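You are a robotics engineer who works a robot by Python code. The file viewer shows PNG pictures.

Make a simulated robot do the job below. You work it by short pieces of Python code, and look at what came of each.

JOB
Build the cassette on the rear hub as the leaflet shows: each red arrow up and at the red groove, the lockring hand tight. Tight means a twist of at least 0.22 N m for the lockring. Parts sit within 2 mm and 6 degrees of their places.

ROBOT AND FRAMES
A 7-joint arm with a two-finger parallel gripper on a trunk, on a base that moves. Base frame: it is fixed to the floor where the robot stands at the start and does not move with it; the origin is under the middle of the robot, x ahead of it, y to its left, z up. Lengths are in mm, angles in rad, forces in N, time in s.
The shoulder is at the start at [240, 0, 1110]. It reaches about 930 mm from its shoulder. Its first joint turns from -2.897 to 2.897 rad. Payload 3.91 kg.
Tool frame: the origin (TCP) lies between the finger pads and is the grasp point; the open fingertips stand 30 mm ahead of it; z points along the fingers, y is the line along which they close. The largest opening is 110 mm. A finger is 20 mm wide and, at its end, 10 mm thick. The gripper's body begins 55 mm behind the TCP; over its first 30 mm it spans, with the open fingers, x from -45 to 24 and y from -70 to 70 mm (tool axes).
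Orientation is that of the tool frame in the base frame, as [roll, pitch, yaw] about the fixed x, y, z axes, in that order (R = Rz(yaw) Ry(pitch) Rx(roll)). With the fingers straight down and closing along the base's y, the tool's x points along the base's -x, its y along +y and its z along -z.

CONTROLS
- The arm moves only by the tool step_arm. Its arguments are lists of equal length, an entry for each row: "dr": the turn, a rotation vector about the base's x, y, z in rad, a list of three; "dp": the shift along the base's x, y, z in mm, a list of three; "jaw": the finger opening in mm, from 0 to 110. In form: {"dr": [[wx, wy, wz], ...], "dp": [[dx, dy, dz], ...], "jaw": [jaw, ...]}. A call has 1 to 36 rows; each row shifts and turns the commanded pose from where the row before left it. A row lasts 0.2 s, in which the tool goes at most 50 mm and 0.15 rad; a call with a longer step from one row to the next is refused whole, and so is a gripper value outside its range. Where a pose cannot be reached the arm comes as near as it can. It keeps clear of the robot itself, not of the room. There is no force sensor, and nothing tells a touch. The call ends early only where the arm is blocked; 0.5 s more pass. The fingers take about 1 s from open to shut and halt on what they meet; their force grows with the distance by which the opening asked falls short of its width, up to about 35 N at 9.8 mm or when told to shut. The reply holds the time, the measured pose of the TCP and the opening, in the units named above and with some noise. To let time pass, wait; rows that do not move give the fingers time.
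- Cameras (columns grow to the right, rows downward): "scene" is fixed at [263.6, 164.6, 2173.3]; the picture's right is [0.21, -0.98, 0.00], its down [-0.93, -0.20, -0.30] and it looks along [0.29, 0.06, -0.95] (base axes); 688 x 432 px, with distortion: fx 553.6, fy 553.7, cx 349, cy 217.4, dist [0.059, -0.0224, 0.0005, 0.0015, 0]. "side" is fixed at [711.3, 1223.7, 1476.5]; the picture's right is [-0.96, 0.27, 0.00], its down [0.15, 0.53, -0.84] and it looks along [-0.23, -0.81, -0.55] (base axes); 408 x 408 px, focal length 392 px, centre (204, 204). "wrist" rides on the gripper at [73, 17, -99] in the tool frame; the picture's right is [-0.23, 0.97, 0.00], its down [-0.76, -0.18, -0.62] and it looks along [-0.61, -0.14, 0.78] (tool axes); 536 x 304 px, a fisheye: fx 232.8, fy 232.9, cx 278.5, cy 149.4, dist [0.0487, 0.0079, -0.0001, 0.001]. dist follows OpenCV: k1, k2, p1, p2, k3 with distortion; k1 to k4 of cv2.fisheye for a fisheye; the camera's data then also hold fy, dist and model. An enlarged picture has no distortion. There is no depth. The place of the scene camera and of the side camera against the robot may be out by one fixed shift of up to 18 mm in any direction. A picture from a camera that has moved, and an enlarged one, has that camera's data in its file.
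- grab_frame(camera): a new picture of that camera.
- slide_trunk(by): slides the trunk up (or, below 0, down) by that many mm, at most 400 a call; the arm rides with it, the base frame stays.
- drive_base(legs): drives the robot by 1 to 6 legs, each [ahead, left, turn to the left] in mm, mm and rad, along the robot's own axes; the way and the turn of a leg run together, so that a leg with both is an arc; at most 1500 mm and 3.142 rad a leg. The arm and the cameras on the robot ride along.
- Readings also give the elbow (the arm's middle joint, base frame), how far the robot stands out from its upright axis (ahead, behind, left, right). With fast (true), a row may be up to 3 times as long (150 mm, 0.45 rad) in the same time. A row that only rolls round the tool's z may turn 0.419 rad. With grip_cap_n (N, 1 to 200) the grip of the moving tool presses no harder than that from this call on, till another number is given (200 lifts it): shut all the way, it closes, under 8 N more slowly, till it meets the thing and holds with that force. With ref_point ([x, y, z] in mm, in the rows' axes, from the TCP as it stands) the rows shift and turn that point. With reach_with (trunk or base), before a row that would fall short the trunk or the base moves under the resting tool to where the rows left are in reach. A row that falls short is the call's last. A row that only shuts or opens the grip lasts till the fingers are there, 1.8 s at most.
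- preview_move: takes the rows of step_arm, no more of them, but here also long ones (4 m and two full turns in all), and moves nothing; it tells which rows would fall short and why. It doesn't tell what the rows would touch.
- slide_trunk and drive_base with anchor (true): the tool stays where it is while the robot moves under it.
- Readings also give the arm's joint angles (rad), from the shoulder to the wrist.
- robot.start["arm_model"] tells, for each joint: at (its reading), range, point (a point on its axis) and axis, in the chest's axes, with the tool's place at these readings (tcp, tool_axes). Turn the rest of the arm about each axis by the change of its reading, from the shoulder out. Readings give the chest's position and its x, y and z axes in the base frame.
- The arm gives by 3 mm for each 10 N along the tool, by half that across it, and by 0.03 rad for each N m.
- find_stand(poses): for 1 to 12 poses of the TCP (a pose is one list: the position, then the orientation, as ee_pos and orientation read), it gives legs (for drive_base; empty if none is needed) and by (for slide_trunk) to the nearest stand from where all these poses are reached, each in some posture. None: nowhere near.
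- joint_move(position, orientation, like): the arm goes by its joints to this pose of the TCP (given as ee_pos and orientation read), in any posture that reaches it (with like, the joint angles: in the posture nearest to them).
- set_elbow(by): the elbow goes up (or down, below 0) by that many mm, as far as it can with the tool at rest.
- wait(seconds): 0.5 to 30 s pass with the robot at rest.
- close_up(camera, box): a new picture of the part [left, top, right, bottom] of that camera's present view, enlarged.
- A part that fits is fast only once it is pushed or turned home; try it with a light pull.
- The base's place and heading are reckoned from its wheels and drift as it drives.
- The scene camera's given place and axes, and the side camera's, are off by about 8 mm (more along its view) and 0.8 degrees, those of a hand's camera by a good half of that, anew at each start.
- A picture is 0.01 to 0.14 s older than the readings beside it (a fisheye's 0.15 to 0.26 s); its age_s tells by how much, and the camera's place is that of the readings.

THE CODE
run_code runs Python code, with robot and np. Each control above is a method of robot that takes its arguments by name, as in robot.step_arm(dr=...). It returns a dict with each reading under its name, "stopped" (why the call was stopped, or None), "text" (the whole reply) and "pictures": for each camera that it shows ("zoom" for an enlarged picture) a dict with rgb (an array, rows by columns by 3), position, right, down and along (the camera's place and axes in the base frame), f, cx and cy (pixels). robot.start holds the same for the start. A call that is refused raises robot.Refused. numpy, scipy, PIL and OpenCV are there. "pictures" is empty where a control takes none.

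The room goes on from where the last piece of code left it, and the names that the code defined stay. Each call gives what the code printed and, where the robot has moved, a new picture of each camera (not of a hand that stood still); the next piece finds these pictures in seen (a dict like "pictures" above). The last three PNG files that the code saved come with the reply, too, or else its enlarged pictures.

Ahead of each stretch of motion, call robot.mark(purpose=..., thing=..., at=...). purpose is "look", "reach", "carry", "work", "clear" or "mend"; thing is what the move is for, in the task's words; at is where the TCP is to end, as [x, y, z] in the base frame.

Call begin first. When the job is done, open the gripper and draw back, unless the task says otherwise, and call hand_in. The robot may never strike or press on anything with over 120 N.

Request:
begin()

```text
The code runs in /workdir/runs/start0.
t: 0.0
ee_pos: [159.2, 374.9, 1178.4]
orientation: [3.14, -0.001, -3.141]
opening: 109.8
joint angles: [-0.695, 1.972, -1.082, 1.922, -1.005, 1.847, -0.344]
elbow: [471.7, 232.4, 1264.7]
trunk travel left (down, up): [-625.0, 57.0]
robot x, y, heading: [0.3, 2.1, 0.005]
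stands out: [534.0, 340.0, 445.0, 340.0]
chest position: [140.2, 0.3, 1109.8]
chest axes: [[1.0, 0.0, 0.0], [0.0, 1.0, 0.0], [0.0, 0.0, 1.0]]
at 0 s; pictures: scene, wrist, side
```

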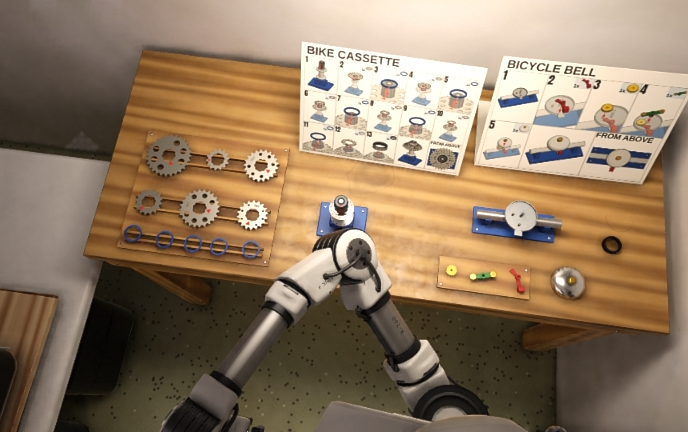

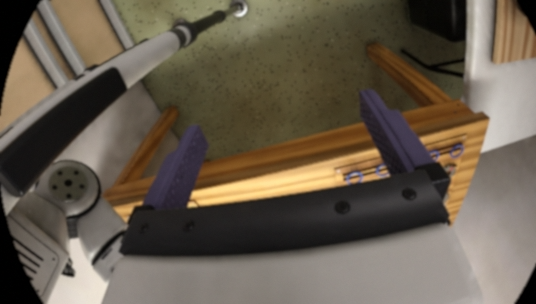

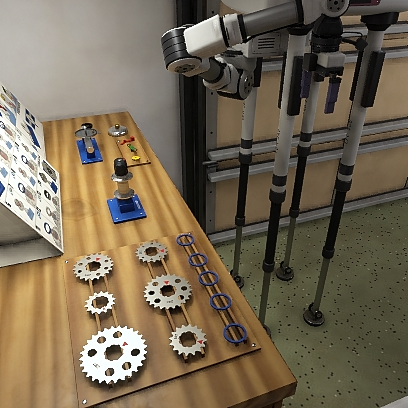

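```python
from PIL import Image
import cv2
print(robot.start.keys())
print(robot.start['arm_model'])
def cu(cam, box, name):
    r = robot.close_up(camera=cam, box=box)
    p = r['pictures']['zoom']
    Image.fromarray(p['rgb']).save(name)
    print(name, p['rgb'].shape, {k:(v if k!='rgb' else None) for k,v in p.items()})
    return p
z1=cu('scene',[295,35,495,180],'leaf.png')
z2=cu('scene',[110,120,300,275],'parts.png')
z3=cu('scene',[300,180,390,250],'hub.png')
```

```text
dict_keys(['stopped', 'text', 't', 'ee_pos', 'orientation', 'opening', 'joint angles', 'elbow', 'trunk travel left (down, up)', 'robot x, y, heading', 'stands out', 'chest position', 'chest axes', 'pictures', 'arm_model'])
{'at': [-0.69429, 1.97205, -1.08123, 1.92108, -1.00548, 1.84638, -0.34453], 'range': [[-2.86234, 2.86234], [-1.15192, 2.16421], [-2.56563, 2.56563], [0.03491, 2.56563], [-2.86234, 2.86234], [-2.00713, 2.00713], [-3.00197, 3.00197]], 'point': [[100.0, 0.0, 100.0], [100.0, 0.0, 0.0], [176.4, 63.6, 42.2], [329.8, 231.8, 155.9], [240.3, 295.5, 205.4], [18.6, 375.0, 272.2], [18.6, 375.0, 202.2]], 'axis': [[0.0, 0.0, -1.0], [0.6399, -0.7685, 0.0], [0.7075, 0.589, 0.3905], [0.036, -0.5819, 0.8125], [-0.9058, 0.3245, 0.2725], [-0.3373, -0.9414, 0.0001], [-0.0005, 0.0001, -1.0]], 'slides': [False, False, False, False, False, False, False], 'tcp': [18.5, 375.0, 67.2], 'tool_axes': [[-1.0, -0.0005, 0.0005], [-0.0005, 1.0, 0.0001], [-0.0005, 0.0001, -1.0]]}
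leaf.png (433, 688, 3) {'position': array([ 263.6,  164.6, 2173.3]), 'right': array([ 0.2146, -0.9767,  0.    ]), 'down': array([-0.9325, -0.2049, -0.2973]), 'along': array([ 0.2904,  0.0638, -0.9548]), 'f': 1664.8, 'cx': 206.7, 'cy': 545.1, 'age_s': 0.021, 'rgb': None}
parts.png (433, 688, 3) {'position': array([ 263.6,  164.6, 2173.3]), 'right': array([ 0.2146, -0.9767,  0.    ]), 'down': array([-0.9325, -0.2049, -0.2973]), 'along': array([ 0.2904,  0.0638, -0.9548]), 'f': 1549.8, 'cx': 744.3, 'cy': 272.1, 'age_s': 0.021, 'rgb': None}
hub.png (433, 688, 3) {'position': array([ 263.6,  164.6, 2173.3]), 'right': array([ 0.2146, -0.9767,  0.    ]), 'down': array([-0.9325, -0.2049, -0.2973]), 'along': array([ 0.2904,  0.0638, -0.9548]), 'f': 3424.5, 'cx': 368.6, 'cy': 231.3, 'age_s': 0.021, 'rgb': None}
at 0 s; pictures: leaf.png, parts.png, hub.png
```

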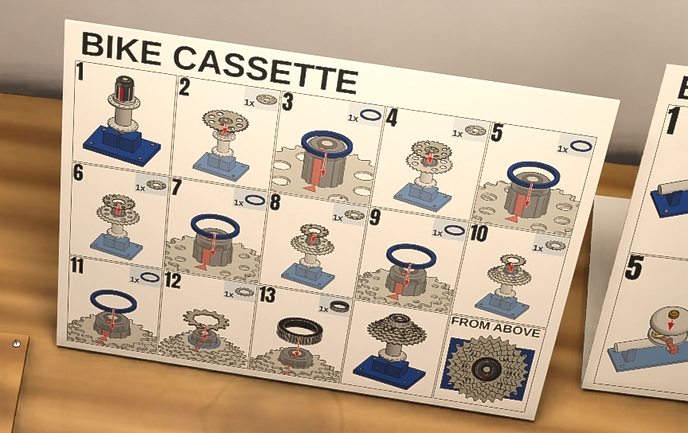

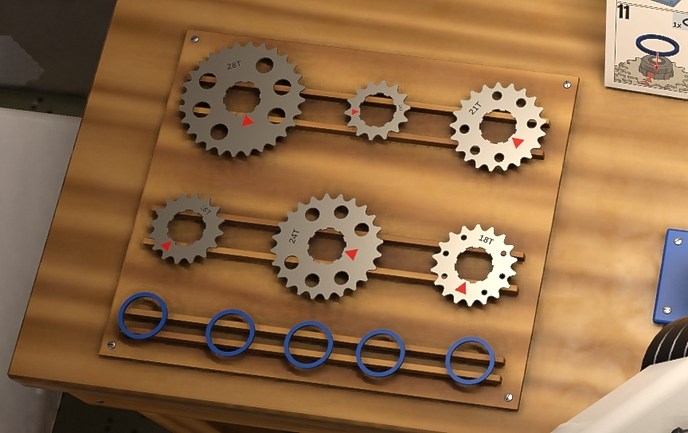

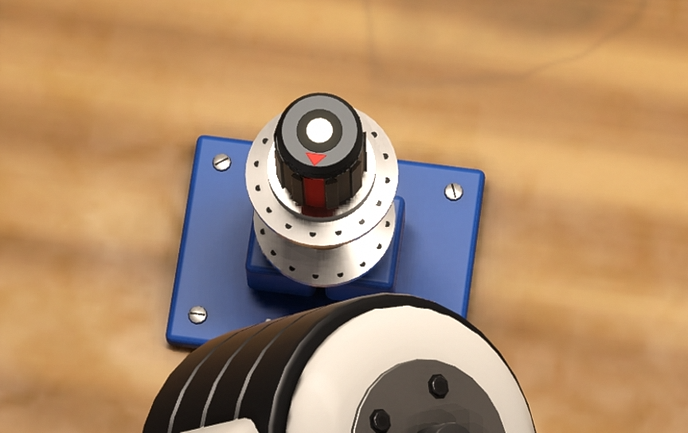

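```python
z=cu('scene',[298,55,398,118],'l1.png')
z=cu('scene',[298,100,398,163],'l2.png')
z=cu('scene',[385,60,485,123],'l3.png')
```

```text
l1.png (433, 688, 3) {'position': array([ 263.6,  164.6, 2173.3]), 'right': array([ 0.2146, -0.9767,  0.    ]), 'down': array([-0.9325, -0.2049, -0.2973]), 'along': array([ 0.2904,  0.0638, -0.9548]), 'f': 3817.3, 'cx': 351.3, 'cy': 1115.7, 'age_s': 0.021, 'rgb': None}
l2.png (433, 688, 3) {'position': array([ 263.6,  164.6, 2173.3]), 'right': array([ 0.2146, -0.9767,  0.    ]), 'down': array([-0.9325, -0.2049, -0.2973]), 'along': array([ 0.2904,  0.0638, -0.9548]), 'f': 3814.2, 'cx': 351.1, 'cy': 806.9, 'age_s': 0.021, 'rgb': None}
l3.png (433, 688, 3) {'position': array([ 263.6,  164.6, 2173.3]), 'right': array([ 0.2146, -0.9767,  0.    ]), 'down': array([-0.9325, -0.2049, -0.2973]), 'along': array([ 0.2904,  0.0638, -0.9548]), 'f': 3820.5, 'cx': -245.9, 'cy': 1080.9, 'age_s': 0.021, 'rgb': None}
at 0 s; pictures: l1.png, l2.png, l3.png
```

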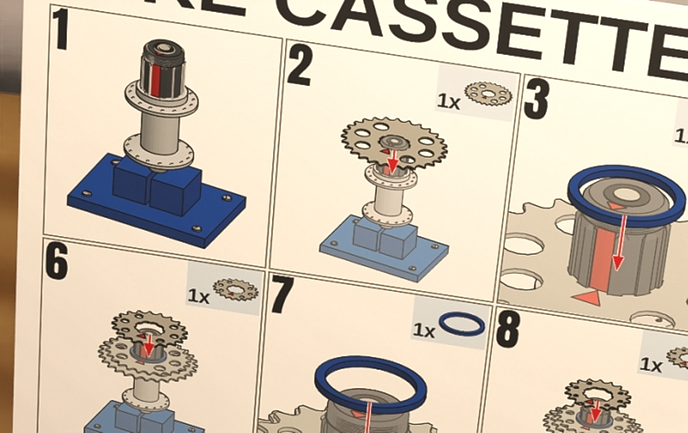

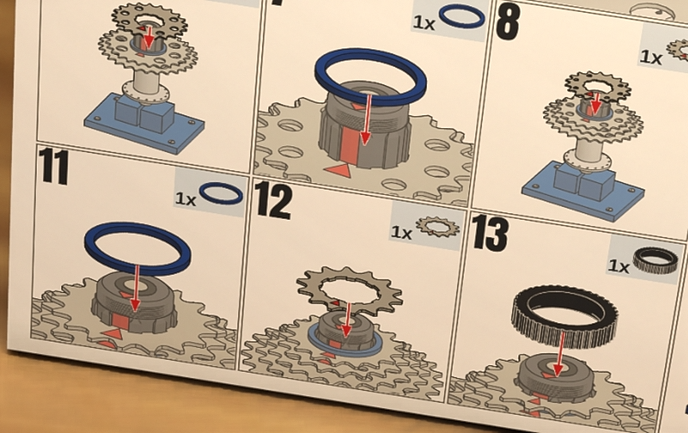

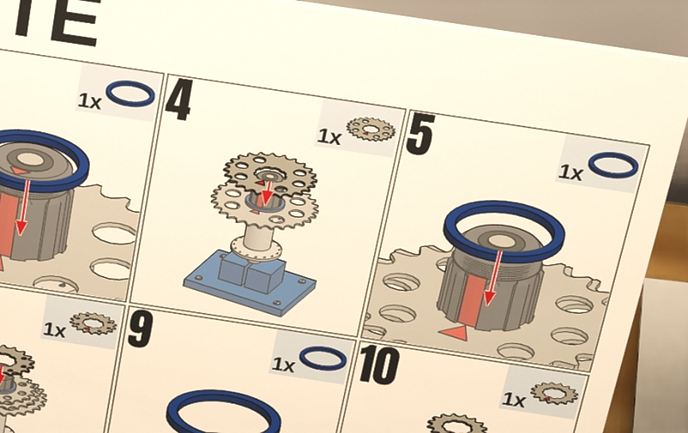

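```python
z=cu('scene',[355,115,465,180],'l4.png')
z=cu('scene',[560,215,660,278],'l5.png')
z=cu('side',[80,140,170,230],'l6.png')
```

```text
l4.png (433, 688, 3) {'position': array([ 263.6,  164.6, 2173.3]), 'right': array([ 0.2146, -0.9767,  0.    ]), 'down': array([-0.9325, -0.2049, -0.2973]), 'along': array([ 0.2904,  0.0638, -0.9548]), 'f': 3475.5, 'cx': -37.7, 'cy': 654.1, 'age_s': 0.021, 'rgb': None}
l5.png (433, 688, 3) {'position': array([ 263.6,  164.6, 2173.3]), 'right': array([ 0.2146, -0.9767,  0.    ]), 'down': array([-0.9325, -0.2049, -0.2973]), 'along': array([ 0.2904,  0.0638, -0.9548]), 'f': 3840.0, 'cx': -1439.5, 'cy': 17.0, 'age_s': 0.021, 'rgb': None}
l6.png (408, 408, 3) {'position': array([ 711.3, 1223.7, 1476.5]), 'right': array([-0.9615,  0.2748,  0.    ]), 'down': array([ 0.1502,  0.5255, -0.8375]), 'along': array([-0.2301, -0.8052, -0.5465]), 'f': 1775.9, 'cx': 562.1, 'cy': 290.1, 'age_s': 0.04, 'rgb': None}
at 0 s; pictures: l4.png, l5.png, l6.png
```

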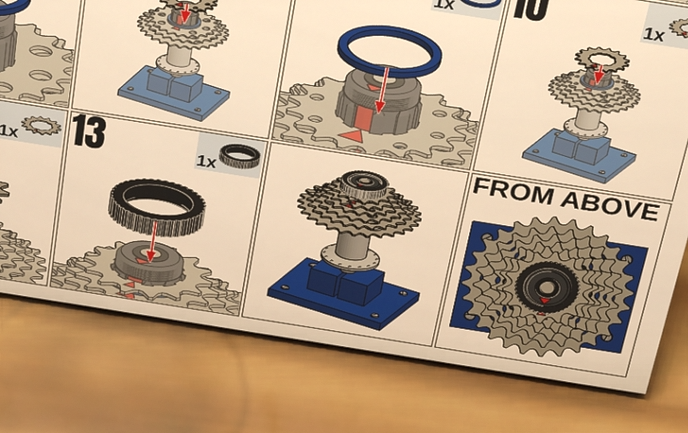

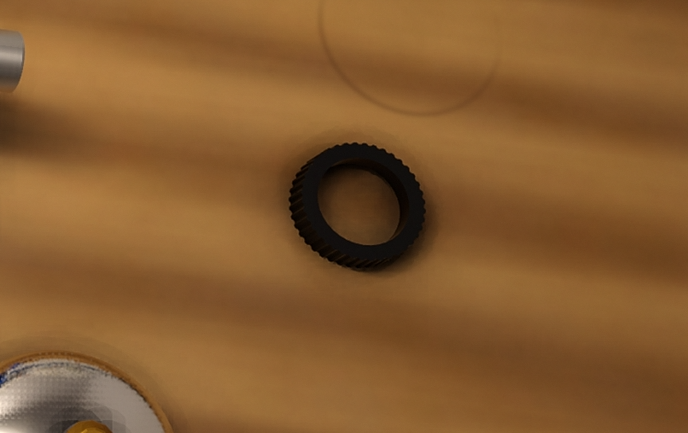

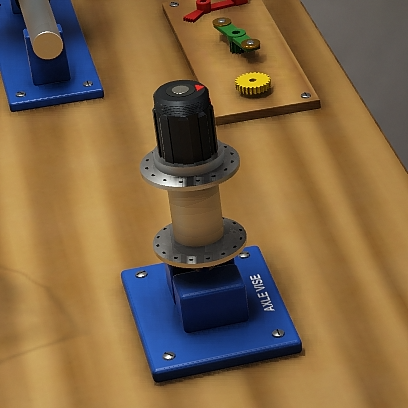

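```python
Z={}
Z['a']=cu('scene',[135,125,235,188],'a.png')
Z['b']=cu('scene',[195,135,295,198],'b.png')
Z['c']=cu('scene',[125,178,225,241],'c.png')
```

```text
a.png (433, 688, 3) {'position': array([ 263.6,  164.6, 2173.3]), 'right': array([ 0.2146, -0.9767,  0.    ]), 'down': array([-0.9325, -0.2049, -0.2973]), 'along': array([ 0.2904,  0.0638, -0.9548]), 'f': 3810.8, 'cx': 1466.9, 'cy': 634.0, 'age_s': 0.021, 'rgb': None}
b.png (433, 688, 3) {'position': array([ 263.6,  164.6, 2173.3]), 'right': array([ 0.2146, -0.9767,  0.    ]), 'down': array([-0.9325, -0.2049, -0.2973]), 'along': array([ 0.2904,  0.0638, -0.9548]), 'f': 3810.8, 'cx': 1057.9, 'cy': 566.5, 'age_s': 0.021, 'rgb': None}
c.png (433, 688, 3) {'position': array([ 263.6,  164.6, 2173.3]), 'right': array([ 0.2146, -0.9767,  0.    ]), 'down': array([-0.9325, -0.2049, -0.2973]), 'along': array([ 0.2904,  0.0638, -0.9548]), 'f': 3815.6, 'cx': 1536.8, 'cy': 270.9, 'age_s': 0.021, 'rgb': None}
at 0 s; pictures: a.png, b.png, c.png
```

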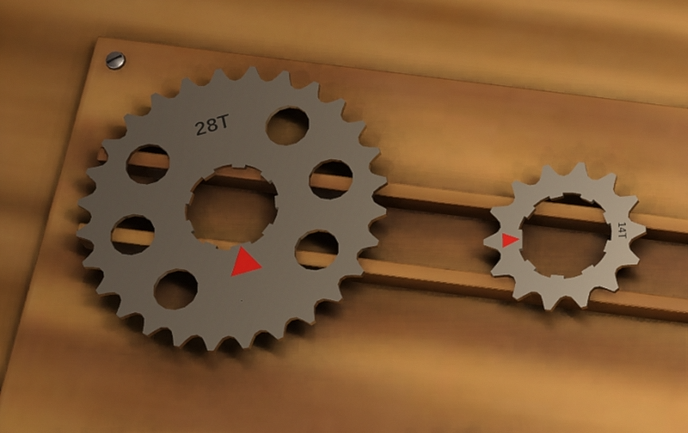

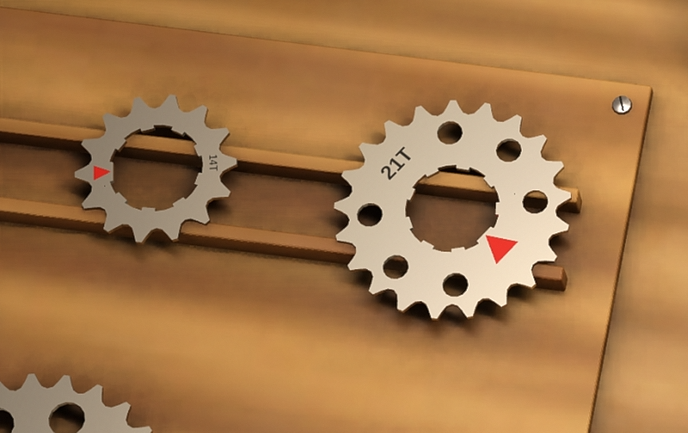

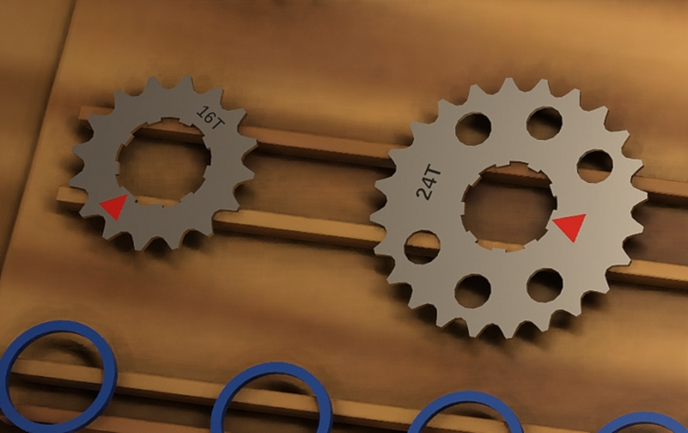

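```python
Z['d']=cu('scene',[180,198,280,268],'d.png')
Z['s1']=cu('side',[55,225,275,408],'s1.png')
Z['s2']=cu('side',[160,280,260,380],'s2.png')
```

```text
d.png (433, 688, 3) {'position': array([ 263.6,  164.6, 2173.3]), 'right': array([ 0.2146, -0.9767,  0.    ]), 'down': array([-0.9325, -0.2049, -0.2973]), 'along': array([ 0.2904,  0.0638, -0.9548]), 'f': 3428.5, 'cx': 1078.6, 'cy': 119.9, 'age_s': 0.021, 'rgb': None}
s1.png (408, 408, 3) {'position': array([ 711.3, 1223.7, 1476.5]), 'right': array([-0.9615,  0.2748,  0.    ]), 'down': array([ 0.1502,  0.5255, -0.8375]), 'along': array([-0.2301, -0.8052, -0.5465]), 'f': 726.5, 'cx': 276.3, 'cy': 29.7, 'age_s': 0.04, 'rgb': None}
s2.png (408, 408, 3) {'position': array([ 711.3, 1223.7, 1476.5]), 'right': array([-0.9615,  0.2748,  0.    ]), 'down': array([ 0.1502,  0.5255, -0.8375]), 'along': array([-0.2301, -0.8052, -0.5465]), 'f': 1598.3, 'cx': 179.5, 'cy': -310.1, 'age_s': 0.04, 'rgb': None}
at 0 s; pictures: d.png, s1.png, s2.png
```

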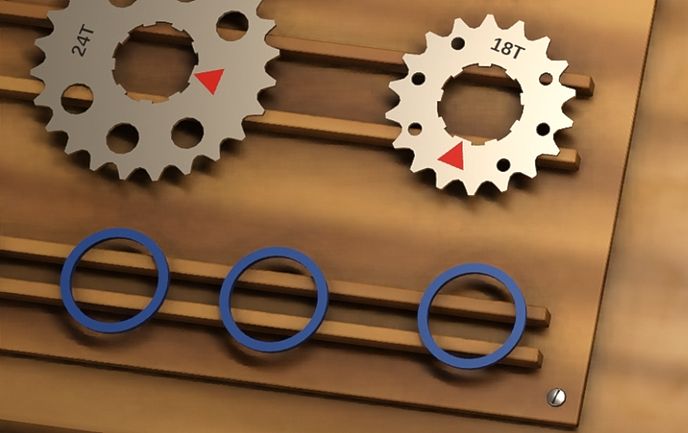

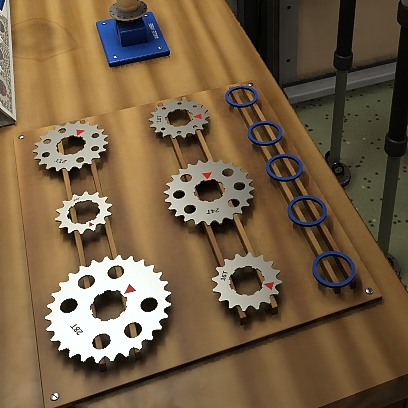

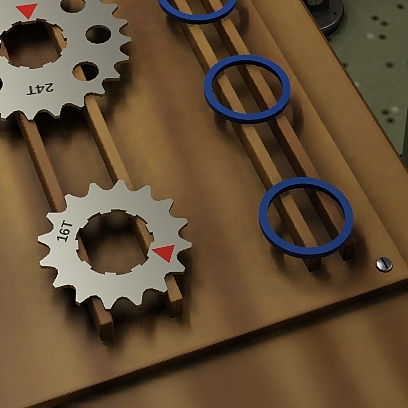

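```python
from scipy.spatial.transform import Rotation as Rot
from scipy.optimize import least_squares
np.set_printoptions(precision=2,suppress=True,linewidth=160)
def ray(p,u,v):
    if p.get('model','')=='fisheye' or ('dist' in p and p['dist'] is not None and len(p['dist'])==4):
        K=np.array([[p['f'],0,p['cx']],[0,p.get('fy',p['f']),p['cy']],[0,0,1.]])
        x,y=cv2.fisheye.undistortPoints(np.array([[[u,v]]],float),K,np.array(p['dist'],float))[0,0]
    elif 'dist' in p and p['dist'] is not None:
        K=np.array([[p['f'],0,p['cx']],[0,p.get('fy',p['f']),p['cy']],[0,0,1.]])
        x,y=cv2.undistortPoints(np.array([[[u,v]]],float),K,np.array(p['dist'],float))[0,0]
    else:
        x,y=(u-p['cx'])/p['f'],(v-p['cy'])/p['f']
    d=x*np.array(p['right'])+y*np.array(p['down'])+np.array(p['along'])
    return np.array(p['position'],float),d/np.linalg.norm(d)
def onz(p,u,v,z):
    o,d=ray(p,u,v); return o+d*(z-o[2])/d[2]
def tri(obs):
    A=np.zeros((3,3));b=np.zeros(3);R=[]
    for p,u,v in obs:
        o,d=ray(p,u,v);M=np.eye(3)-np.outer(d,d);A+=M;b+=M@o;R.append((o,M))
    X=np.linalg.solve(A,b)
    return X,[np.linalg.norm(M@(X-o)) for o,M in R]
print({k:{a:b for a,b in v.items() if a!='rgb'} for k,v in robot.start['pictures'].items()})
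hs=robot.close_up(camera='side',box=[80,140,170,230])['pictures']['zoom']
print('28',tri([(Z['a'],232,207),(Z['s1'],108,305)]))
print('14',tri([(Z['a'],565,235),(Z['s1'],84,212)]))
print('21',tri([(Z['b'],452,208),(Z['s1'],71,146)]))
print('16',tri([(Z['c'],164,162),(Z['s1'],246,281)]))
print('24',tri([(Z['c'],509,206),(Z['s1'],209,191)]))
print('18',tri([(Z['d'],481,104),(Z['s1'],178,117)]))
print('sp5',tri([(Z['d'],472,316),(Z['s1'],241,96)]))
print('sp4',tri([(Z['d'],274,299),(Z['s1'],265,132)]))
print('sp3',tri([(Z['d'],115,280),(Z['s1'],285,167)]))
print('sp2',tri([(z2,230,332),(Z['s1'],307,210)]))
print('sp1',tri([(z2,142,315),(Z['s1'],334,268)]))
print('hub top',tri([(z3,319,130),(hs,180,89)]))
print('hub arrow',tri([(z3,316,159),(hs,199,87)]))
print('screw',tri([(z3,221,162),(hs,169,355)]),tri([(z3,453,191),(hs,141,274)]),tri([(z3,198,314),(hs,279,333)]))
print('board screw',tri([(z2,195,39),(Z['s1'],55,396)]),tri([(z2,567,85),(Z['s1'],21,136)]),tri([(z2,112,344),(Z['s1'],368,290)]))
```

```text
{'scene': {'position': array([ 263.6,  164.6, 2173.3]), 'right': array([ 0.21, -0.98,  0.  ]), 'down': array([-0.93, -0.2 , -0.3 ]), 'along': array([ 0.29,  0.06, -0.95]), 'f': 553.6, 'cx': 349.0, 'cy': 217.4, 'fy': 553.7, 'dist': array([ 0.06, -0.02,  0.  ,  0.  ,  0.  ]), 'model': 'radial', 'age_s': 0.021}, 'wrist': {'position': array([  83.8,  391.8, 1275.9]), 'right': array([ 0.23,  0.97, -0.  ]), 'down': array([ 0.76, -0.18,  0.62]), 'along': array([ 0.61, -0.14, -0.78]), 'f': 232.8, 'cx': 278.5, 'cy': 149.4, 'fy': 232.9, 'dist': array([ 0.05,  0.01, -0.  ,  0.  ]), 'model': 'fisheye', 'age_s': 0.258}, 'side': {'position': array([ 711.3, 1223.7, 1476.5]), 'right': array([-0.96,  0.27,  0.  ]), 'down': array([ 0.15,  0.53, -0.84]), 'along': array([-0.23, -0.81, -0.55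]), 'f': 391.7, 'cx': 204.0, 'cy': 204.0, 'age_s': 0.04}}
28 (array([739.12, 742.2 , 850.96]), [np.float64(8.419177340806275), np.float64(8.419177340806302)])
14 (array([753.91, 615.19, 855.21]), [np.float64(8.69934973291378), np.float64(8.699349732914037)])
21 (array([761.92, 502.08, 857.35]), [np.float64(9.433346634325936), np.float64(9.43334663432592)])
16 (array([603.43, 751.24, 851.57]), [np.float64(5.0794291635798725), np.float64(5.0794291635800075)])
24 (array([614.33, 621.39, 855.86]), [np.float64(6.191920974551416), np.float64(6.191920974551373)])
18 (array([625.88, 486.37, 860.87]), [np.float64(8.082633954560524), np.float64(8.082633954560594)])
sp5 (array([538.26, 466.33, 861.96]), [np.float64(6.202282452760546), np.float64(6.202282452760647)])
sp4 (array([527.09, 544.81, 861.26]), [np.float64(5.002902761358076), np.float64(5.002902761358143)])
sp3 (array([520.63, 609.42, 858.64]), [np.float64(4.077564498860292), np.float64(4.077564498860351)])
sp2 (array([516.38, 680.83, 857.38]), [np.float64(3.5991113017810394), np.float64(3.5991113017809115)])
sp1 (array([514.16, 762.57, 855.28]), [np.float64(2.7971757876518164), np.float64(2.797175787651774)])
hub top (array([ 661.38,  266.93, 1005.36]), [np.float64(8.726951484488236), np.float64(8.726951484488163)])
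hub arrow (array([ 650.45,  265.59, 1004.6 ]), [np.float64(8.579279298953125), np.float64(8.579279298952926)])
screw (array([690.08, 316.06, 854.21]), [np.float64(9.110528436053206), np.float64(9.11052843605338)]) (array([698.34, 221.34, 855.33]), [np.float64(9.57004021963968), np.float64(9.570040219639628)]) (array([623.92, 310.35, 854.59]), [np.float64(7.709212424888846), np.float64(7.709212424888786)])
board screw (array([794.71, 812.86, 833.51]), [np.float64(8.698796720255661), np.float64(8.69879672025549)]) (array([822.26, 453.12, 846.24]), [np.float64(11.345991027587882), np.float64(11.34599102758788)]) (array([485.37, 786.85, 840.04]), [np.float64(2.3242465004265593), np.float64(2.3242465004267534)])
at 0 s; pictures: 017_zoom.png
```

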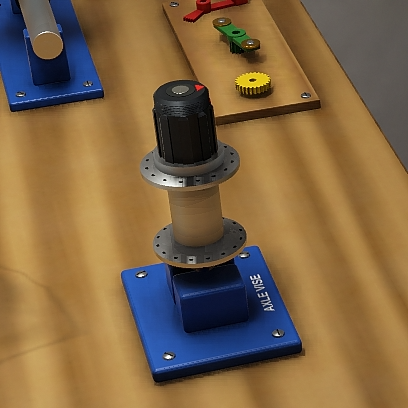

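```python
def camR(p): return np.array([p['right'],p['down'],p['along']],float).T
def orth(R):
    U,s,Vt=np.linalg.svd(R); return U@Vt
def adj(p,dv):
    q=dict(p); R=Rot.from_rotvec(dv[3:]).as_matrix()@orth(camR(p))
    q['position']=np.array(p['position'])+dv[:3]; q['right'],q['down'],q['along']=R.T
    return q
def proj(p,X):
    X=np.atleast_2d(X); c=(X-p['position'])@camR(p)
    if p.get('model')=='fisheye':
        r=np.hypot(c[:,0],c[:,1]); th=np.arctan2(r,c[:,2]); k=p['dist']
        td=th*(1+k[0]*th**2+k[1]*th**4+k[2]*th**6+k[3]*th**8); s=td/np.maximum(r,1e-9)
        return np.c_[p['f']*c[:,0]*s+p['cx'],p['fy']*c[:,1]*s+p['cy']]
    x,y=c[:,0]/c[:,2],c[:,1]/c[:,2]
    if p.get('model')=='radial':
        k1,k2,p1,p2,k3=p['dist']; r2=x*x+y*y; g=1+k1*r2+k2*r2**2+k3*r2**3
        x,y=x*g+2*p1*x*y+p2*(r2+2*x*x),y*g+p1*(r2+2*y*y)+2*p2*x*y
    return np.c_[p['f']*x+p['cx'],p.get('fy',p['f'])*y+p['cy']]
obs={'28':((Z['a'],232,207),(Z['s1'],108,305),0),'14':((Z['a'],565,235),(Z['s1'],84,212),0),'21':((Z['b'],452,208),(Z['s1'],71,146),0),
'16':((Z['c'],164,162),(Z['s1'],246,281),0),'24':((Z['c'],509,206),(Z['s1'],209,191),0),'18':((Z['d'],481,104),(Z['s1'],178,117),0),
'sp5':((Z['d'],472,316),(Z['s1'],241,96),1),'sp4':((Z['d'],274,299),(Z['s1'],265,132),1),'sp3':((Z['d'],115,280),(Z['s1'],285,167),1),
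'sp2':((z2,230,332),(Z['s1'],307,210),1),'sp1':((z2,142,315),(Z['s1'],334,268),1),
'hub':((z3,319,130),(hs,180,89),2),'hubarrow':((z3,316,159),(hs,199,87),2),
'v1':((z3,221,162),(hs,169,355),3),'v2':((z3,453,191),(hs,141,274),3),'v3':((z3,198,314),(hs,279,333),3),
'b1':((z2,195,39),(Z['s1'],55,396),4),'b2':((z2,567,85),(Z['s1'],21,136),4),'b3':((z2,112,344),(Z['s1'],368,290),4)}
names=list(obs)
X0=np.array([tri(obs[n][:2])[0] for n in names])
def res(v):
    r=[v[0:3]/8,v[3:6]/0.01,v[6:9]/8,v[9:12]/0.01]
    zz=v[12:17];xy=v[17:].reshape(-1,2)
    for i,n in enumerate(names):
        X=np.r_[xy[i],zz[obs[n][2]]]
        for j in (0,1):
            p,u,w=obs[n][j]; r.append((proj(adj(p,v[6*j:6*j+6]),X)[0]-[u,w])/1.0)
    return np.concatenate(r)
s=least_squares(res,np.r_[np.zeros(12),856,858,1005,854,840,X0[:,:2].ravel()])
v=s.x; print(v[:3],np.degrees(v[3:6]),v[6:9],np.degrees(v[9:12]),v[12:17],np.sqrt(np.mean(s.fun[12:]**2)))
P0={n:np.r_[v[17:].reshape(-1,2)[i],v[12+obs[n][2]]] for i,n in enumerate(names)}
for n in names: print(n,P0[n])
dsc,dsd=v[:6].copy(),v[6:12].copy()
zs=P0['28'][2]
A=adj(Z['a'],dsc)
print('28 OD',np.linalg.norm(onz(A,78,203,zs)-onz(A,387,212,zs)),'bore',np.linalg.norm(onz(A,186,207,zs)-onz(A,279,207,zs)),'hole',np.linalg.norm(onz(A,295,250,zs)-onz(A,339,250,zs)))
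D=adj(Z['d'],dsc); print('spacer',np.linalg.norm(onz(D,418,316,zs)-onz(D,527,316,zs)),np.linalg.norm(onz(D,428,316,zs)-onz(D,517,316,zs)))
S0=adj(robot.start['pictures']['scene'],dsc)
zt=P0['b1'][2]-7
for nm,uv,zz in [('lock',(611.5,245),zt+10),('tFL',(84,257),zt),('tFR',(668,334),zt),('tBL',(145,48),zt),('leafL',(300,152),zt),('leafR',(458,176),zt),('counter',(100,205),zt),('counter2',(45,428),zt),('bin',(135,310),350),('bin2',(115,392),350)]:
    print(nm,onz(S0,*uv,zz))
```

```text
[1.18 4.47 7.34] [ 0.65 -0.65  0.16] [-1.18 -4.47 -7.34] [-0.07  0.07 -0.09] [ 877.98  879.42 1014.49  869.79  865.62] 0.3438078150818913
28 [742.12 760.34 877.98]
14 [757.67 635.   877.98]
21 [765.56 522.66 877.98]
16 [610.7  769.05 877.98]
24 [621.41 641.13 877.98]
18 [632.37 507.69 877.98]
sp5 [546.6  487.2  879.42]
sp4 [536.38 565.21 879.42]
sp3 [530.28 628.88 879.42]
sp2 [526.14 699.65 879.42]
sp1 [524.19 779.99 879.42]
hub [ 667.65  287.33 1014.49]
hubarrow [ 656.69  286.05 1014.49]
v1 [695.75 337.8  869.79]
v2 [703.85 243.37 869.79]
v3 [630.92 332.07 869.79]
b1 [795.31 829.07 865.62]
b2 [824.76 474.05 865.62]
b3 [496.23 803.56 865.62]
28 OD 116.4677568301076 bore 34.92161204746559 hole 16.45196890055558
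spacer 42.901577356472245 35.029728068740546
lock [ 747.67 -359.92  868.62]
tFL [445.48 883.53 858.62]
tFR [ 565.72 -501.99  858.62]
tBL [1043.45  933.04  858.62]
leafL [831.18 437.98 858.62]
leafR [852.09  25.42 858.62]
counter [580.86 893.51 858.62]
counter2 [ 62.7  823.37 858.62]
bin [381.54 931.31 350.  ]
bin2 [126.88 904.8  350.  ]
at 0 s; pictures: none, as the robot has not moved
```

```python
arr={'28':('a',(245,263.3),(232,207)),'14':('a',(508,240),(565,235)),'21':('b',(501,247.7),(452,208)),'16':('c',(115.3,206.7),(164,162)),'24':('c',(572,225.7),(509,206)),'18':('d',(454,157),(481,104))}
A0={}
for n,(k,a,c) in arr.items():
    p=adj(Z[k],dsc); d=onz(p,*a,zs)-onz(p,*c,zs); A0[n]=np.degrees(np.arctan2(d[1],d[0]))%360; print(n,A0[n],np.linalg.norm(d))
d=P0['hubarrow']-P0['hub']; print('hub',np.degrees(np.arctan2(d[1],d[0]))%360)
d=P0['v3']-P0['v1']; print('vise',np.degrees(np.arctan2(d[1],d[0]))%360)
d=P0['b3']-P0['b1']; print('board',np.degrees(np.arctan2(d[1],d[0]))%360)
def rect(p,c,half,s=4,z=None):
    # top view: picture up = +x, left = +y
    n=int(2*half*s); g=(np.arange(n)+0.5)/s-half
    X=np.stack([c[0]-g[:,None]+0*g[None,:],c[1]-g[None,:]+0*g[:,None],np.full((n,n),c[2])],-1).reshape(-1,3)
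    uv=proj(p,X).reshape(n,n,2).astype(np.float32)-0.5
    return cv2.remap(p['rgb'],uv[...,0],uv[...,1],cv2.INTER_CUBIC)
Image.fromarray(rect(adj(Z['a'],dsc),P0['28'],70,5)).save('r28.png')
def ori(yaw_deg):  # tool x points along yaw_deg, fingers down
    return [np.pi,0,np.radians((yaw_deg+180)%360-180)]
print(robot.find_stand(poses=[[*(P0[n]+[0,0,30]),*ori(185)] for n in ['28','21','16','sp1','sp5','hub']])['text'])
hz=robot.close_up(camera='side',box=[95,150,155,210])['pictures']['zoom']
Image.fromarray(cv2.resize(hz['rgb'],None,fx=2,fy=2,interpolation=cv2.INTER_CUBIC)).save('hz.png')
```

```text
28 209.90959037249863 24.01561211327343
14 107.81793119096328 21.24895688821328
21 242.350654456757 24.8145013008377
16 149.9321566339351 23.3025173752468
24 264.59887211190784 24.651743287621183
18 169.2478905490818 24.221297604697334
hub 186.6252235660169
vise 185.04837680783388
board 184.875993655841
legs: [[300.0, 225.0, 0.0]]
by: -100.0
at 0 s; pictures: scene, wrist, side, r28.png, hz.png
```

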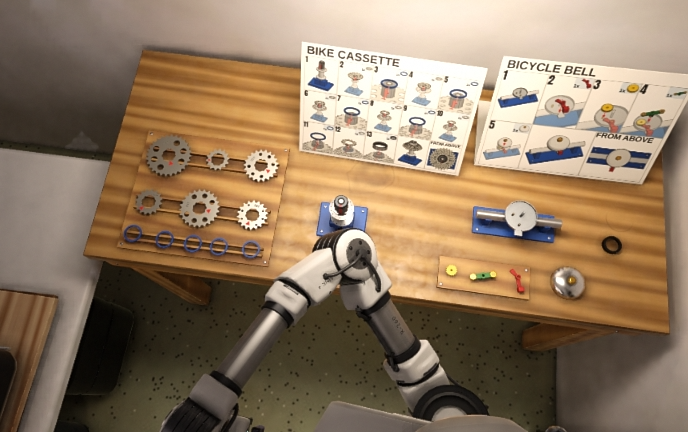

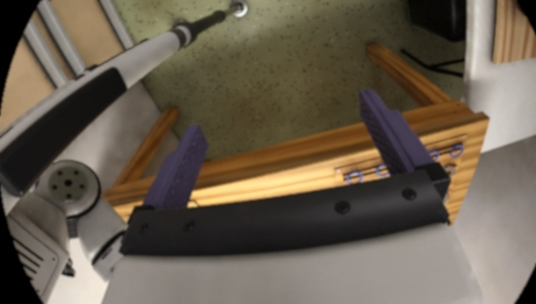

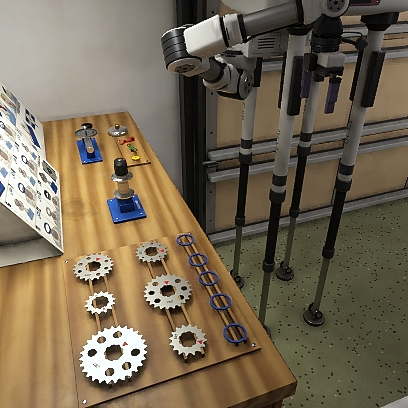

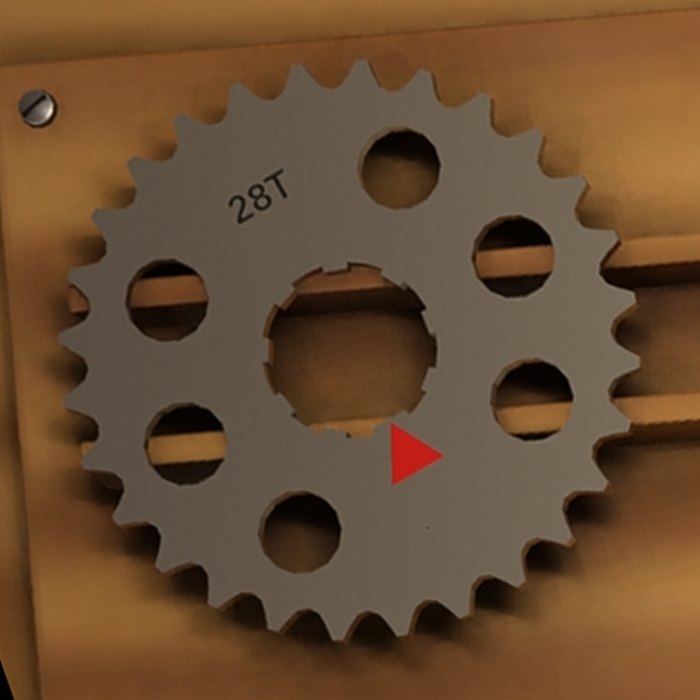

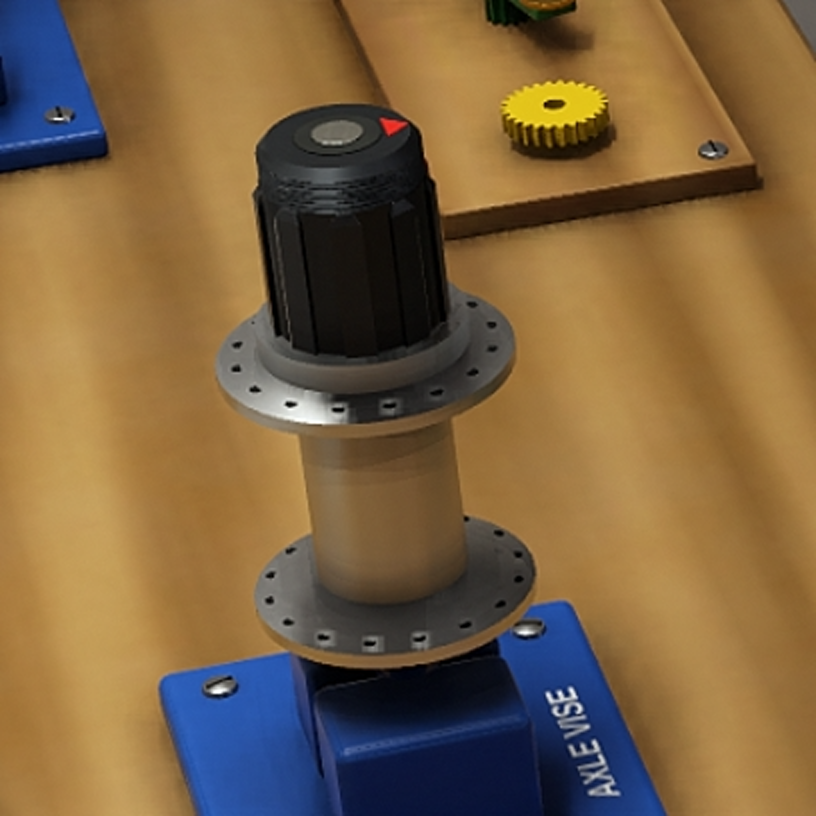

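```python
def Rof(o): return Rot.from_euler('xyz',o)
cur_p=np.array(robot.start['ee_pos']); cur_R=Rof(robot.start['orientation'])
def prev(path,shift):
    p=cur_p.copy();R=cur_R;dp=[];dr=[]
    for X,yw in path:
        X=np.array(X)-shift;Rn=Rof(ori(yw))
        dp.append((X-p).tolist());dr.append((Rn*R.inv()).as_rotvec().tolist());p=X;R=Rn
    r=robot.preview_move(dp=dp,dr=dr,jaw=[110]*len(dp)); print(r['text'])
H=P0['hub']
path=[(P0['28']+[31,0,120],184),(P0['28']+[31,0,27],184),(P0['28']+[31,0,200],184),(H+[31,0,60],160),(H+[31,0,-20],160),(H+[0,0,60],160),(P0['sp5']+[0,0,200],185),(P0['sp5']+[0,0,28],185),(P0['sp1']+[0,0,28],185),(P0['16']+[0,0,28],185),(P0['21']+[0,0,28],210),(H+[0,0,60],140)]
prev(path,np.array([0,400,0]))
```

```text
every row is in reach
at 0 s; pictures: scene, wrist, side
```

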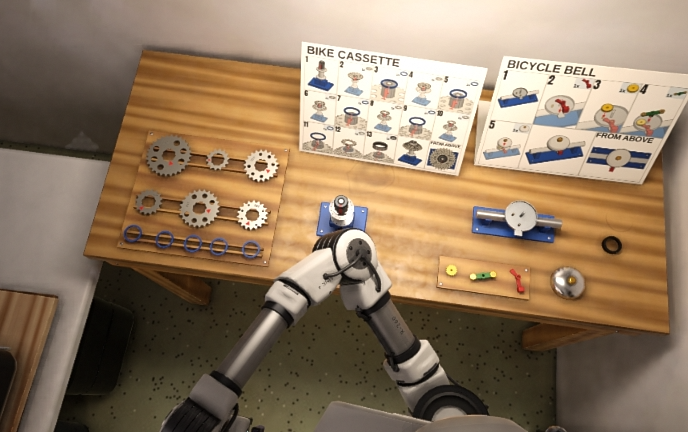

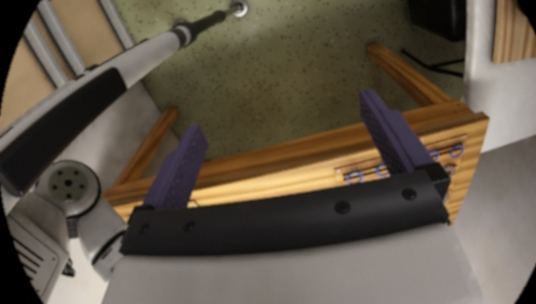

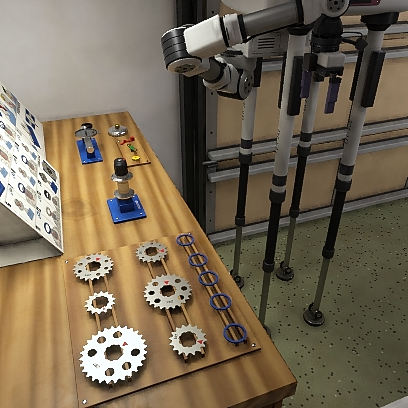

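```python
def zoom(cam,box):
    return robot.close_up(camera=cam,box=[float(b) for b in box])['pictures']['zoom']
SC=adj(robot.start['pictures']['scene'],dsc); SD=adj(robot.start['pictures']['side'],dsd)
ZS={};ZD={}
P0['lock']=np.array([747.7,-359.9,868.6])
for n in ['28','24','21','18','16','14','sp1','sp2','sp3','sp4','sp5','hub','lock','b1','b2','b3']:
    u,v=proj(SC,P0[n])[0]; u=min(max(u,52),636)
    ZS[n]=zoom('scene',[u-52,v-33,u+52,v+33])
    if n!='lock':
        u,v=proj(SD,P0[n])[0]; h=40 if n=='28' else 33; v=min(v,407-h)
        ZD[n]=zoom('side',[u-h,v-h,u+h,v+h])
f1=zoom('wrist',[140,105,240,165]); f2=zoom('wrist',[330,70,430,130])
print({k:v for k,v in f1.items() if k!='rgb'}); print({k:v for k,v in f2.items() if k!='rgb'})
Image.fromarray(f1['rgb']).save('f1.png');Image.fromarray(f2['rgb']).save('f2.png')
Image.fromarray(np.hstack([ZD['28']['rgb'],ZD['sp1']['rgb']])).save('sd.png')
```

```text
{'position': array([  83.8,  391.8, 1275.9]), 'right': array([ 0.23,  0.97, -0.  ]), 'down': array([ 0.76, -0.18,  0.62]), 'along': array([ 0.61, -0.14, -0.78]), 'f': 1067.1, 'cx': 714.1, 'cy': 342.5, 'age_s': 0.258}
{'position': array([  83.8,  391.8, 1275.9]), 'right': array([ 0.23,  0.97, -0.  ]), 'down': array([ 0.76, -0.18,  0.62]), 'along': array([ 0.61, -0.14, -0.78]), 'f': 984.4, 'cx': -221.5, 'cy': 507.9, 'age_s': 0.258}
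at 0 s; pictures: f1.png, f2.png, sd.png
```

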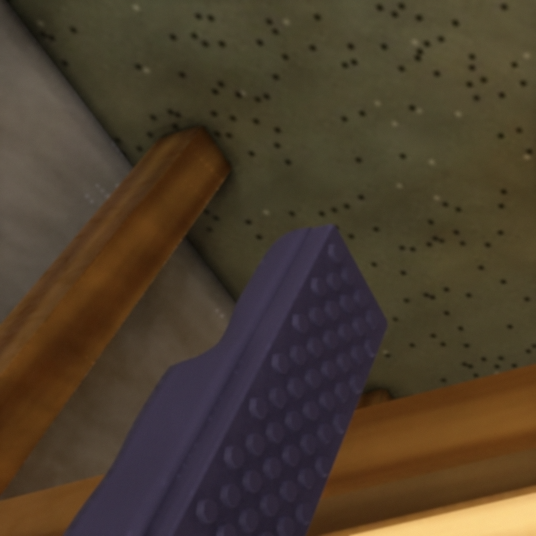

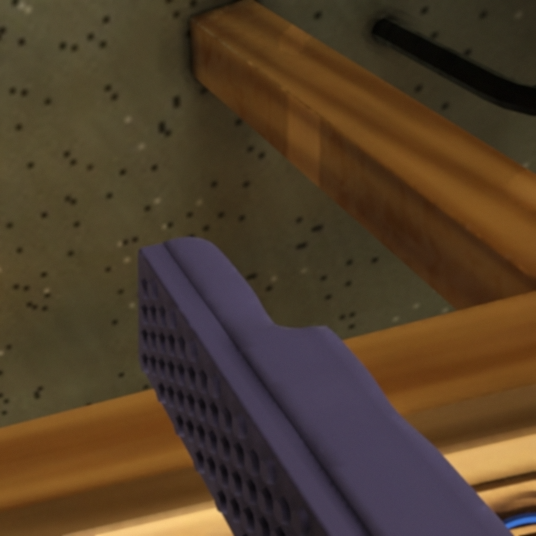

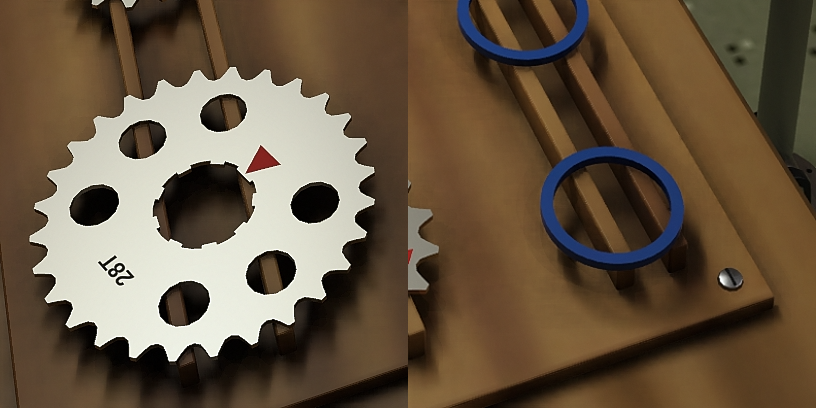

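```python
for i in range(6):
    r=robot.grab_frame(camera='wrist')
    if i==0: print(r.keys(), r['text'])
    p=r['pictures']['wrist']; print(r.get('ee_pos'),r.get('orientation'),p['position'],np.round(p['along'],4).tolist(),p['age_s'])
r=robot.preview_move(dp=[[0,0,1]],dr=[[0,0,0]],jaw=[110]); print(r.keys())
print([a for a in dir(robot) if not a.startswith('_')])
print(robot.start['ee_pos'],robot.start['orientation'])
p=robot.start['pictures']['wrist']; print([np.array(p[k]).tolist() for k in ['position','right','down','along']])
Image.fromarray(np.zeros((8,8,3),np.uint8)).save('n.png')
```

```text
dict_keys(['stopped', 'text', 'taken', 'pictures']) taken
None None [  83.8  391.8 1275.9] [0.6053, -0.1423, -0.7832] 0.258
None None [  83.8  391.8 1275.9] [0.6053, -0.1423, -0.7832] 0.258
None None [  83.8  391.8 1275.9] [0.6053, -0.1423, -0.7832] 0.258
None None [  83.8  391.8 1275.9] [0.6053, -0.1423, -0.7832] 0.258
None None [  83.8  391.8 1275.9] [0.6053, -0.1423, -0.7832] 0.258
None None [  83.8  391.8 1275.9] [0.6053, -0.1423, -0.7832] 0.258
dict_keys(['stopped', 'text', 'every row is in reach', 'pictures'])
['Refused', 'start']
[159.2, 374.9, 1178.4] [3.14, -0.001, -3.141]
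[[83.8, 391.8, 1275.9], [0.2285, 0.9736, -0.0002], [0.7625, -0.1787, 0.6218], [0.6053, -0.1423, -0.7832]]
at 0 s; pictures: scene, wrist, side, n.png
```

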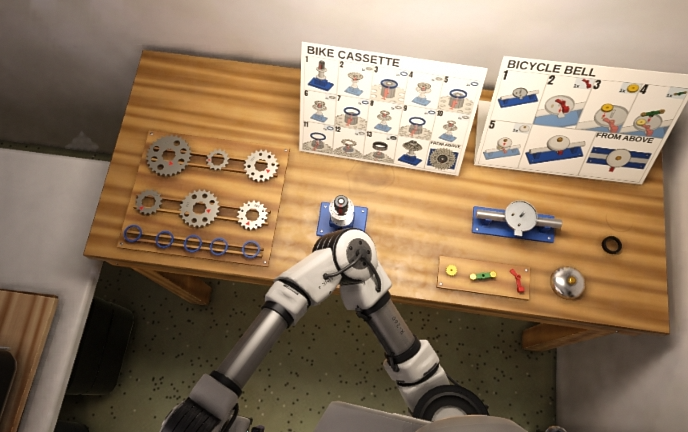

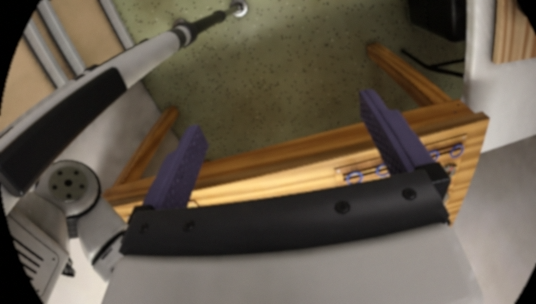

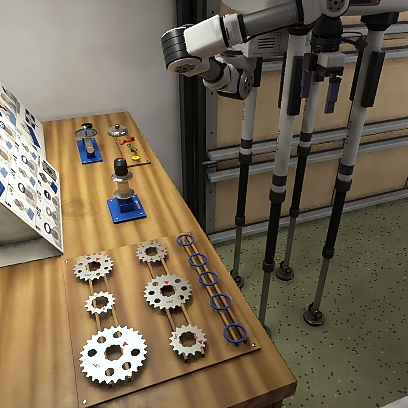

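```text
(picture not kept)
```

```python
LOG=[]
def show(r):
    print('stopped',r['stopped'],'t',r['t'],'pos',r['ee_pos'],'ori',r['orientation'],'open',r['opening'],'q',r['joint angles'],'elbow',r['elbow'],'chest',r['chest position'],'base',r['robot x, y, heading'])
robot.mark(purpose='reach',thing='28T sprocket',at=[773,762,905])
r=robot.drive_base(legs=[[0,400,0]]); show(r); LOG.append(r); print(r['pictures'].keys())
```

```text
stopped None t 3.6 pos [161.2, 761.6, 1178.0] ori [3.141, 0.0, 3.139] open 109.8 q [-0.695, 1.972, -1.082, 1.922, -1.005, 1.847, -0.344] elbow [469.2, 620.1, 1268.2] chest [141.6, 386.2, 1110.4] base [0.8, 384.3, -0.001]
dict_keys([])
at 4 s; pictures: scene, wrist, side
```

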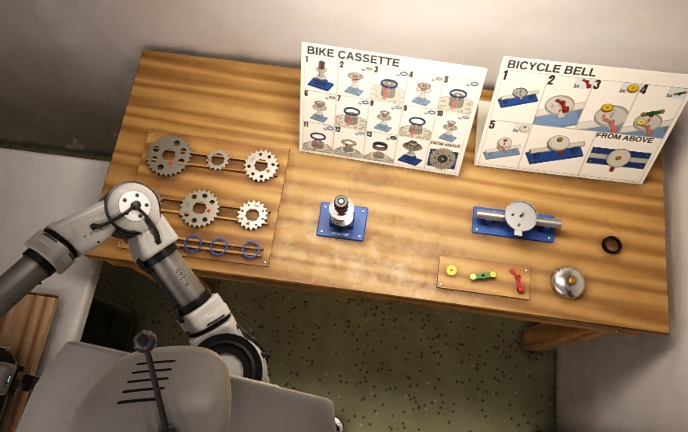

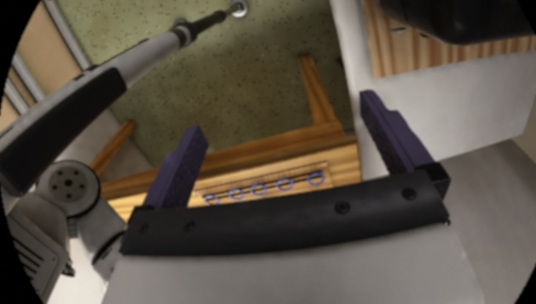

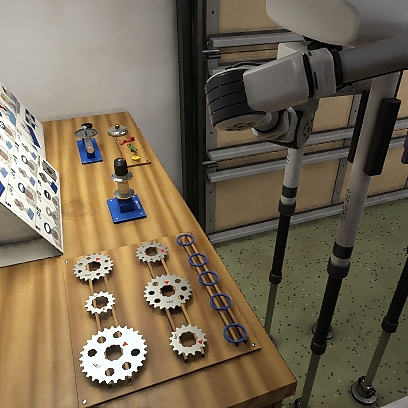

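```python
from scipy.spatial.transform import Slerp
ST={'p':np.array(r['ee_pos'],float),'R':Rof(r['orientation']),'jaw':110.0,'r':r}
def Ryaw(y): return Rof([np.pi,0,np.radians(y)])
def yawof(R): x=R.as_matrix()[:,0]; return np.degrees(np.arctan2(x[1],x[0]))%360
def plan(pts,R1=None,jaw=None,v=40,w=0.12,blend=0,nmin=1,jaw_frac=(0,0.8),rot_frac=(0,1),rv=None):
    pts=[ST['p']]+[np.array(p,float) for p in pts]
    dense=[pts[0]]
    for i in range(1,len(pts)):
        a,b=pts[i-1],pts[i]
        if i<len(pts)-1 and blend>0:
            c=pts[i+1]; bl=blend[i-1] if hasattr(blend,'__len__') else blend
            d=min(bl,0.5*np.linalg.norm(b-a),0.5*np.linalg.norm(c-b))
            p0=b+(a-b)/np.linalg.norm(a-b)*d; p2=b+(c-b)/np.linalg.norm(c-b)*d
            for t in np.linspace(0,1,12): dense.append((1-t)**2*p0+2*t*(1-t)*b+t*t*p2)
        else: dense.append(b)
    dense=np.array(dense); s=np.r_[0,np.cumsum(np.linalg.norm(np.diff(dense,axis=0),axis=1)+1e-9)]
    if rv is None: rv=np.zeros(3) if R1 is None else (R1*ST['R'].inv()).as_rotvec()
    L=s[-1]; ang=np.linalg.norm(rv)
    n=max(nmin,1)
    while True:
        k=np.arange(n)+0.5; ramp=min(3.0,n/2); wt=np.minimum(1,np.minimum(k,n-k)/ramp); u=np.r_[0,np.cumsum(wt)]/wt.sum()
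        ur=np.clip((u-rot_frac[0])/(rot_frac[1]-rot_frac[0]),0,1)
        if np.max(np.diff(u))*L<=v and np.max(np.diff(ur))*ang<=w: break
        n+=1
    P=np.stack([np.interp(u*L,s,dense[:,i]) for i in range(3)],1)
    j1=ST['jaw'] if jaw is None else jaw
    uj=np.clip((u[1:]-jaw_frac[0])/(jaw_frac[1]-jaw_frac[0]),0,1)
    return np.diff(P,axis=0),np.diff(ur)[:,None]*rv[None,:],ST['jaw']+(j1-ST['jaw'])*uj
def run(dp,dr,jw,quiet=False,**kw):
    dp=np.array(dp,float);dr=np.array(dr,float);jw=np.array(jw,float)
    for i in range(0,len(dp),36):
        r=robot.step_arm(dp=dp[i:i+36].tolist(),dr=dr[i:i+36].tolist(),jaw=jw[i:i+36].tolist(),**kw)
        ST['p']=ST['p']+dp[i:i+36].sum(0)
        for d in dr[i:i+36]: ST['R']=Rot.from_rotvec(d)*ST['R']
        ST['jaw']=float(jw[i:i+36][-1]); ST['r']=r
        r['cmd_p']=ST['p'].copy(); r['cmd_R']=ST['R']; LOG.append({k:v for k,v in r.items() if k!='pictures'})
        if r['stopped']: print('STOPPED',r['text']); break
    if not quiet:
        print('t',r['t'],'cmd',ST['p'],'yaw %.2f'%yawof(ST['R']),'| read-cmd',np.array(r['ee_pos'])-ST['p'],np.degrees((Rof(r['orientation'])*ST['R'].inv()).as_rotvec()),'open',r['opening'],'q',np.array(r['joint angles']),'elbow',r['elbow'],'chest z',r['chest position'][2])
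    return r
def go(pts,yaw=None,jaw=None,cap=None,**kw):
    if np.ndim(pts)==1: pts=[pts]
    R1=None if yaw is None else (Ryaw(yaw) if np.isscalar(yaw) else yaw)
    ex={} if cap is None else {'grip_cap_n':cap}
    return run(*plan(pts,R1,jaw,**kw),**ex)
W0=seen['wrist']; print({k:v for k,v in W0.items() if k!='rgb'})
robot.mark(purpose='reach',thing='28T sprocket',at=[773,762,905])
r=go([650,761,1040],yaw=184.2,v=45)
print(r['pictures'].keys())
```

```text
{'position': array([  86.2,  780.8, 1276.6]), 'right': array([ 0.23,  0.97, -0.  ]), 'down': array([ 0.76, -0.18,  0.62]), 'along': array([ 0.61, -0.14, -0.78]), 'f': 232.8, 'cx': 278.5, 'cy': 149.4, 'fy': 232.9, 'dist': array([ 0.05,  0.01, -0.  ,  0.  ]), 'model': 'fisheye', 'age_s': 0.258}
t 7.0 cmd [ 650.  761. 1040.] yaw 184.20 | read-cmd [0.3 1.2 0.8] [-0.09 -0.01  0.07] open 109.8 q [ 0.04  1.77 -1.44  1.52 -1.37  1.71 -1.7 ] elbow [594.5, 408.3, 1187.8] chest z 1111.0
dict_keys([])
at 7 s; pictures: scene, wrist, side
```

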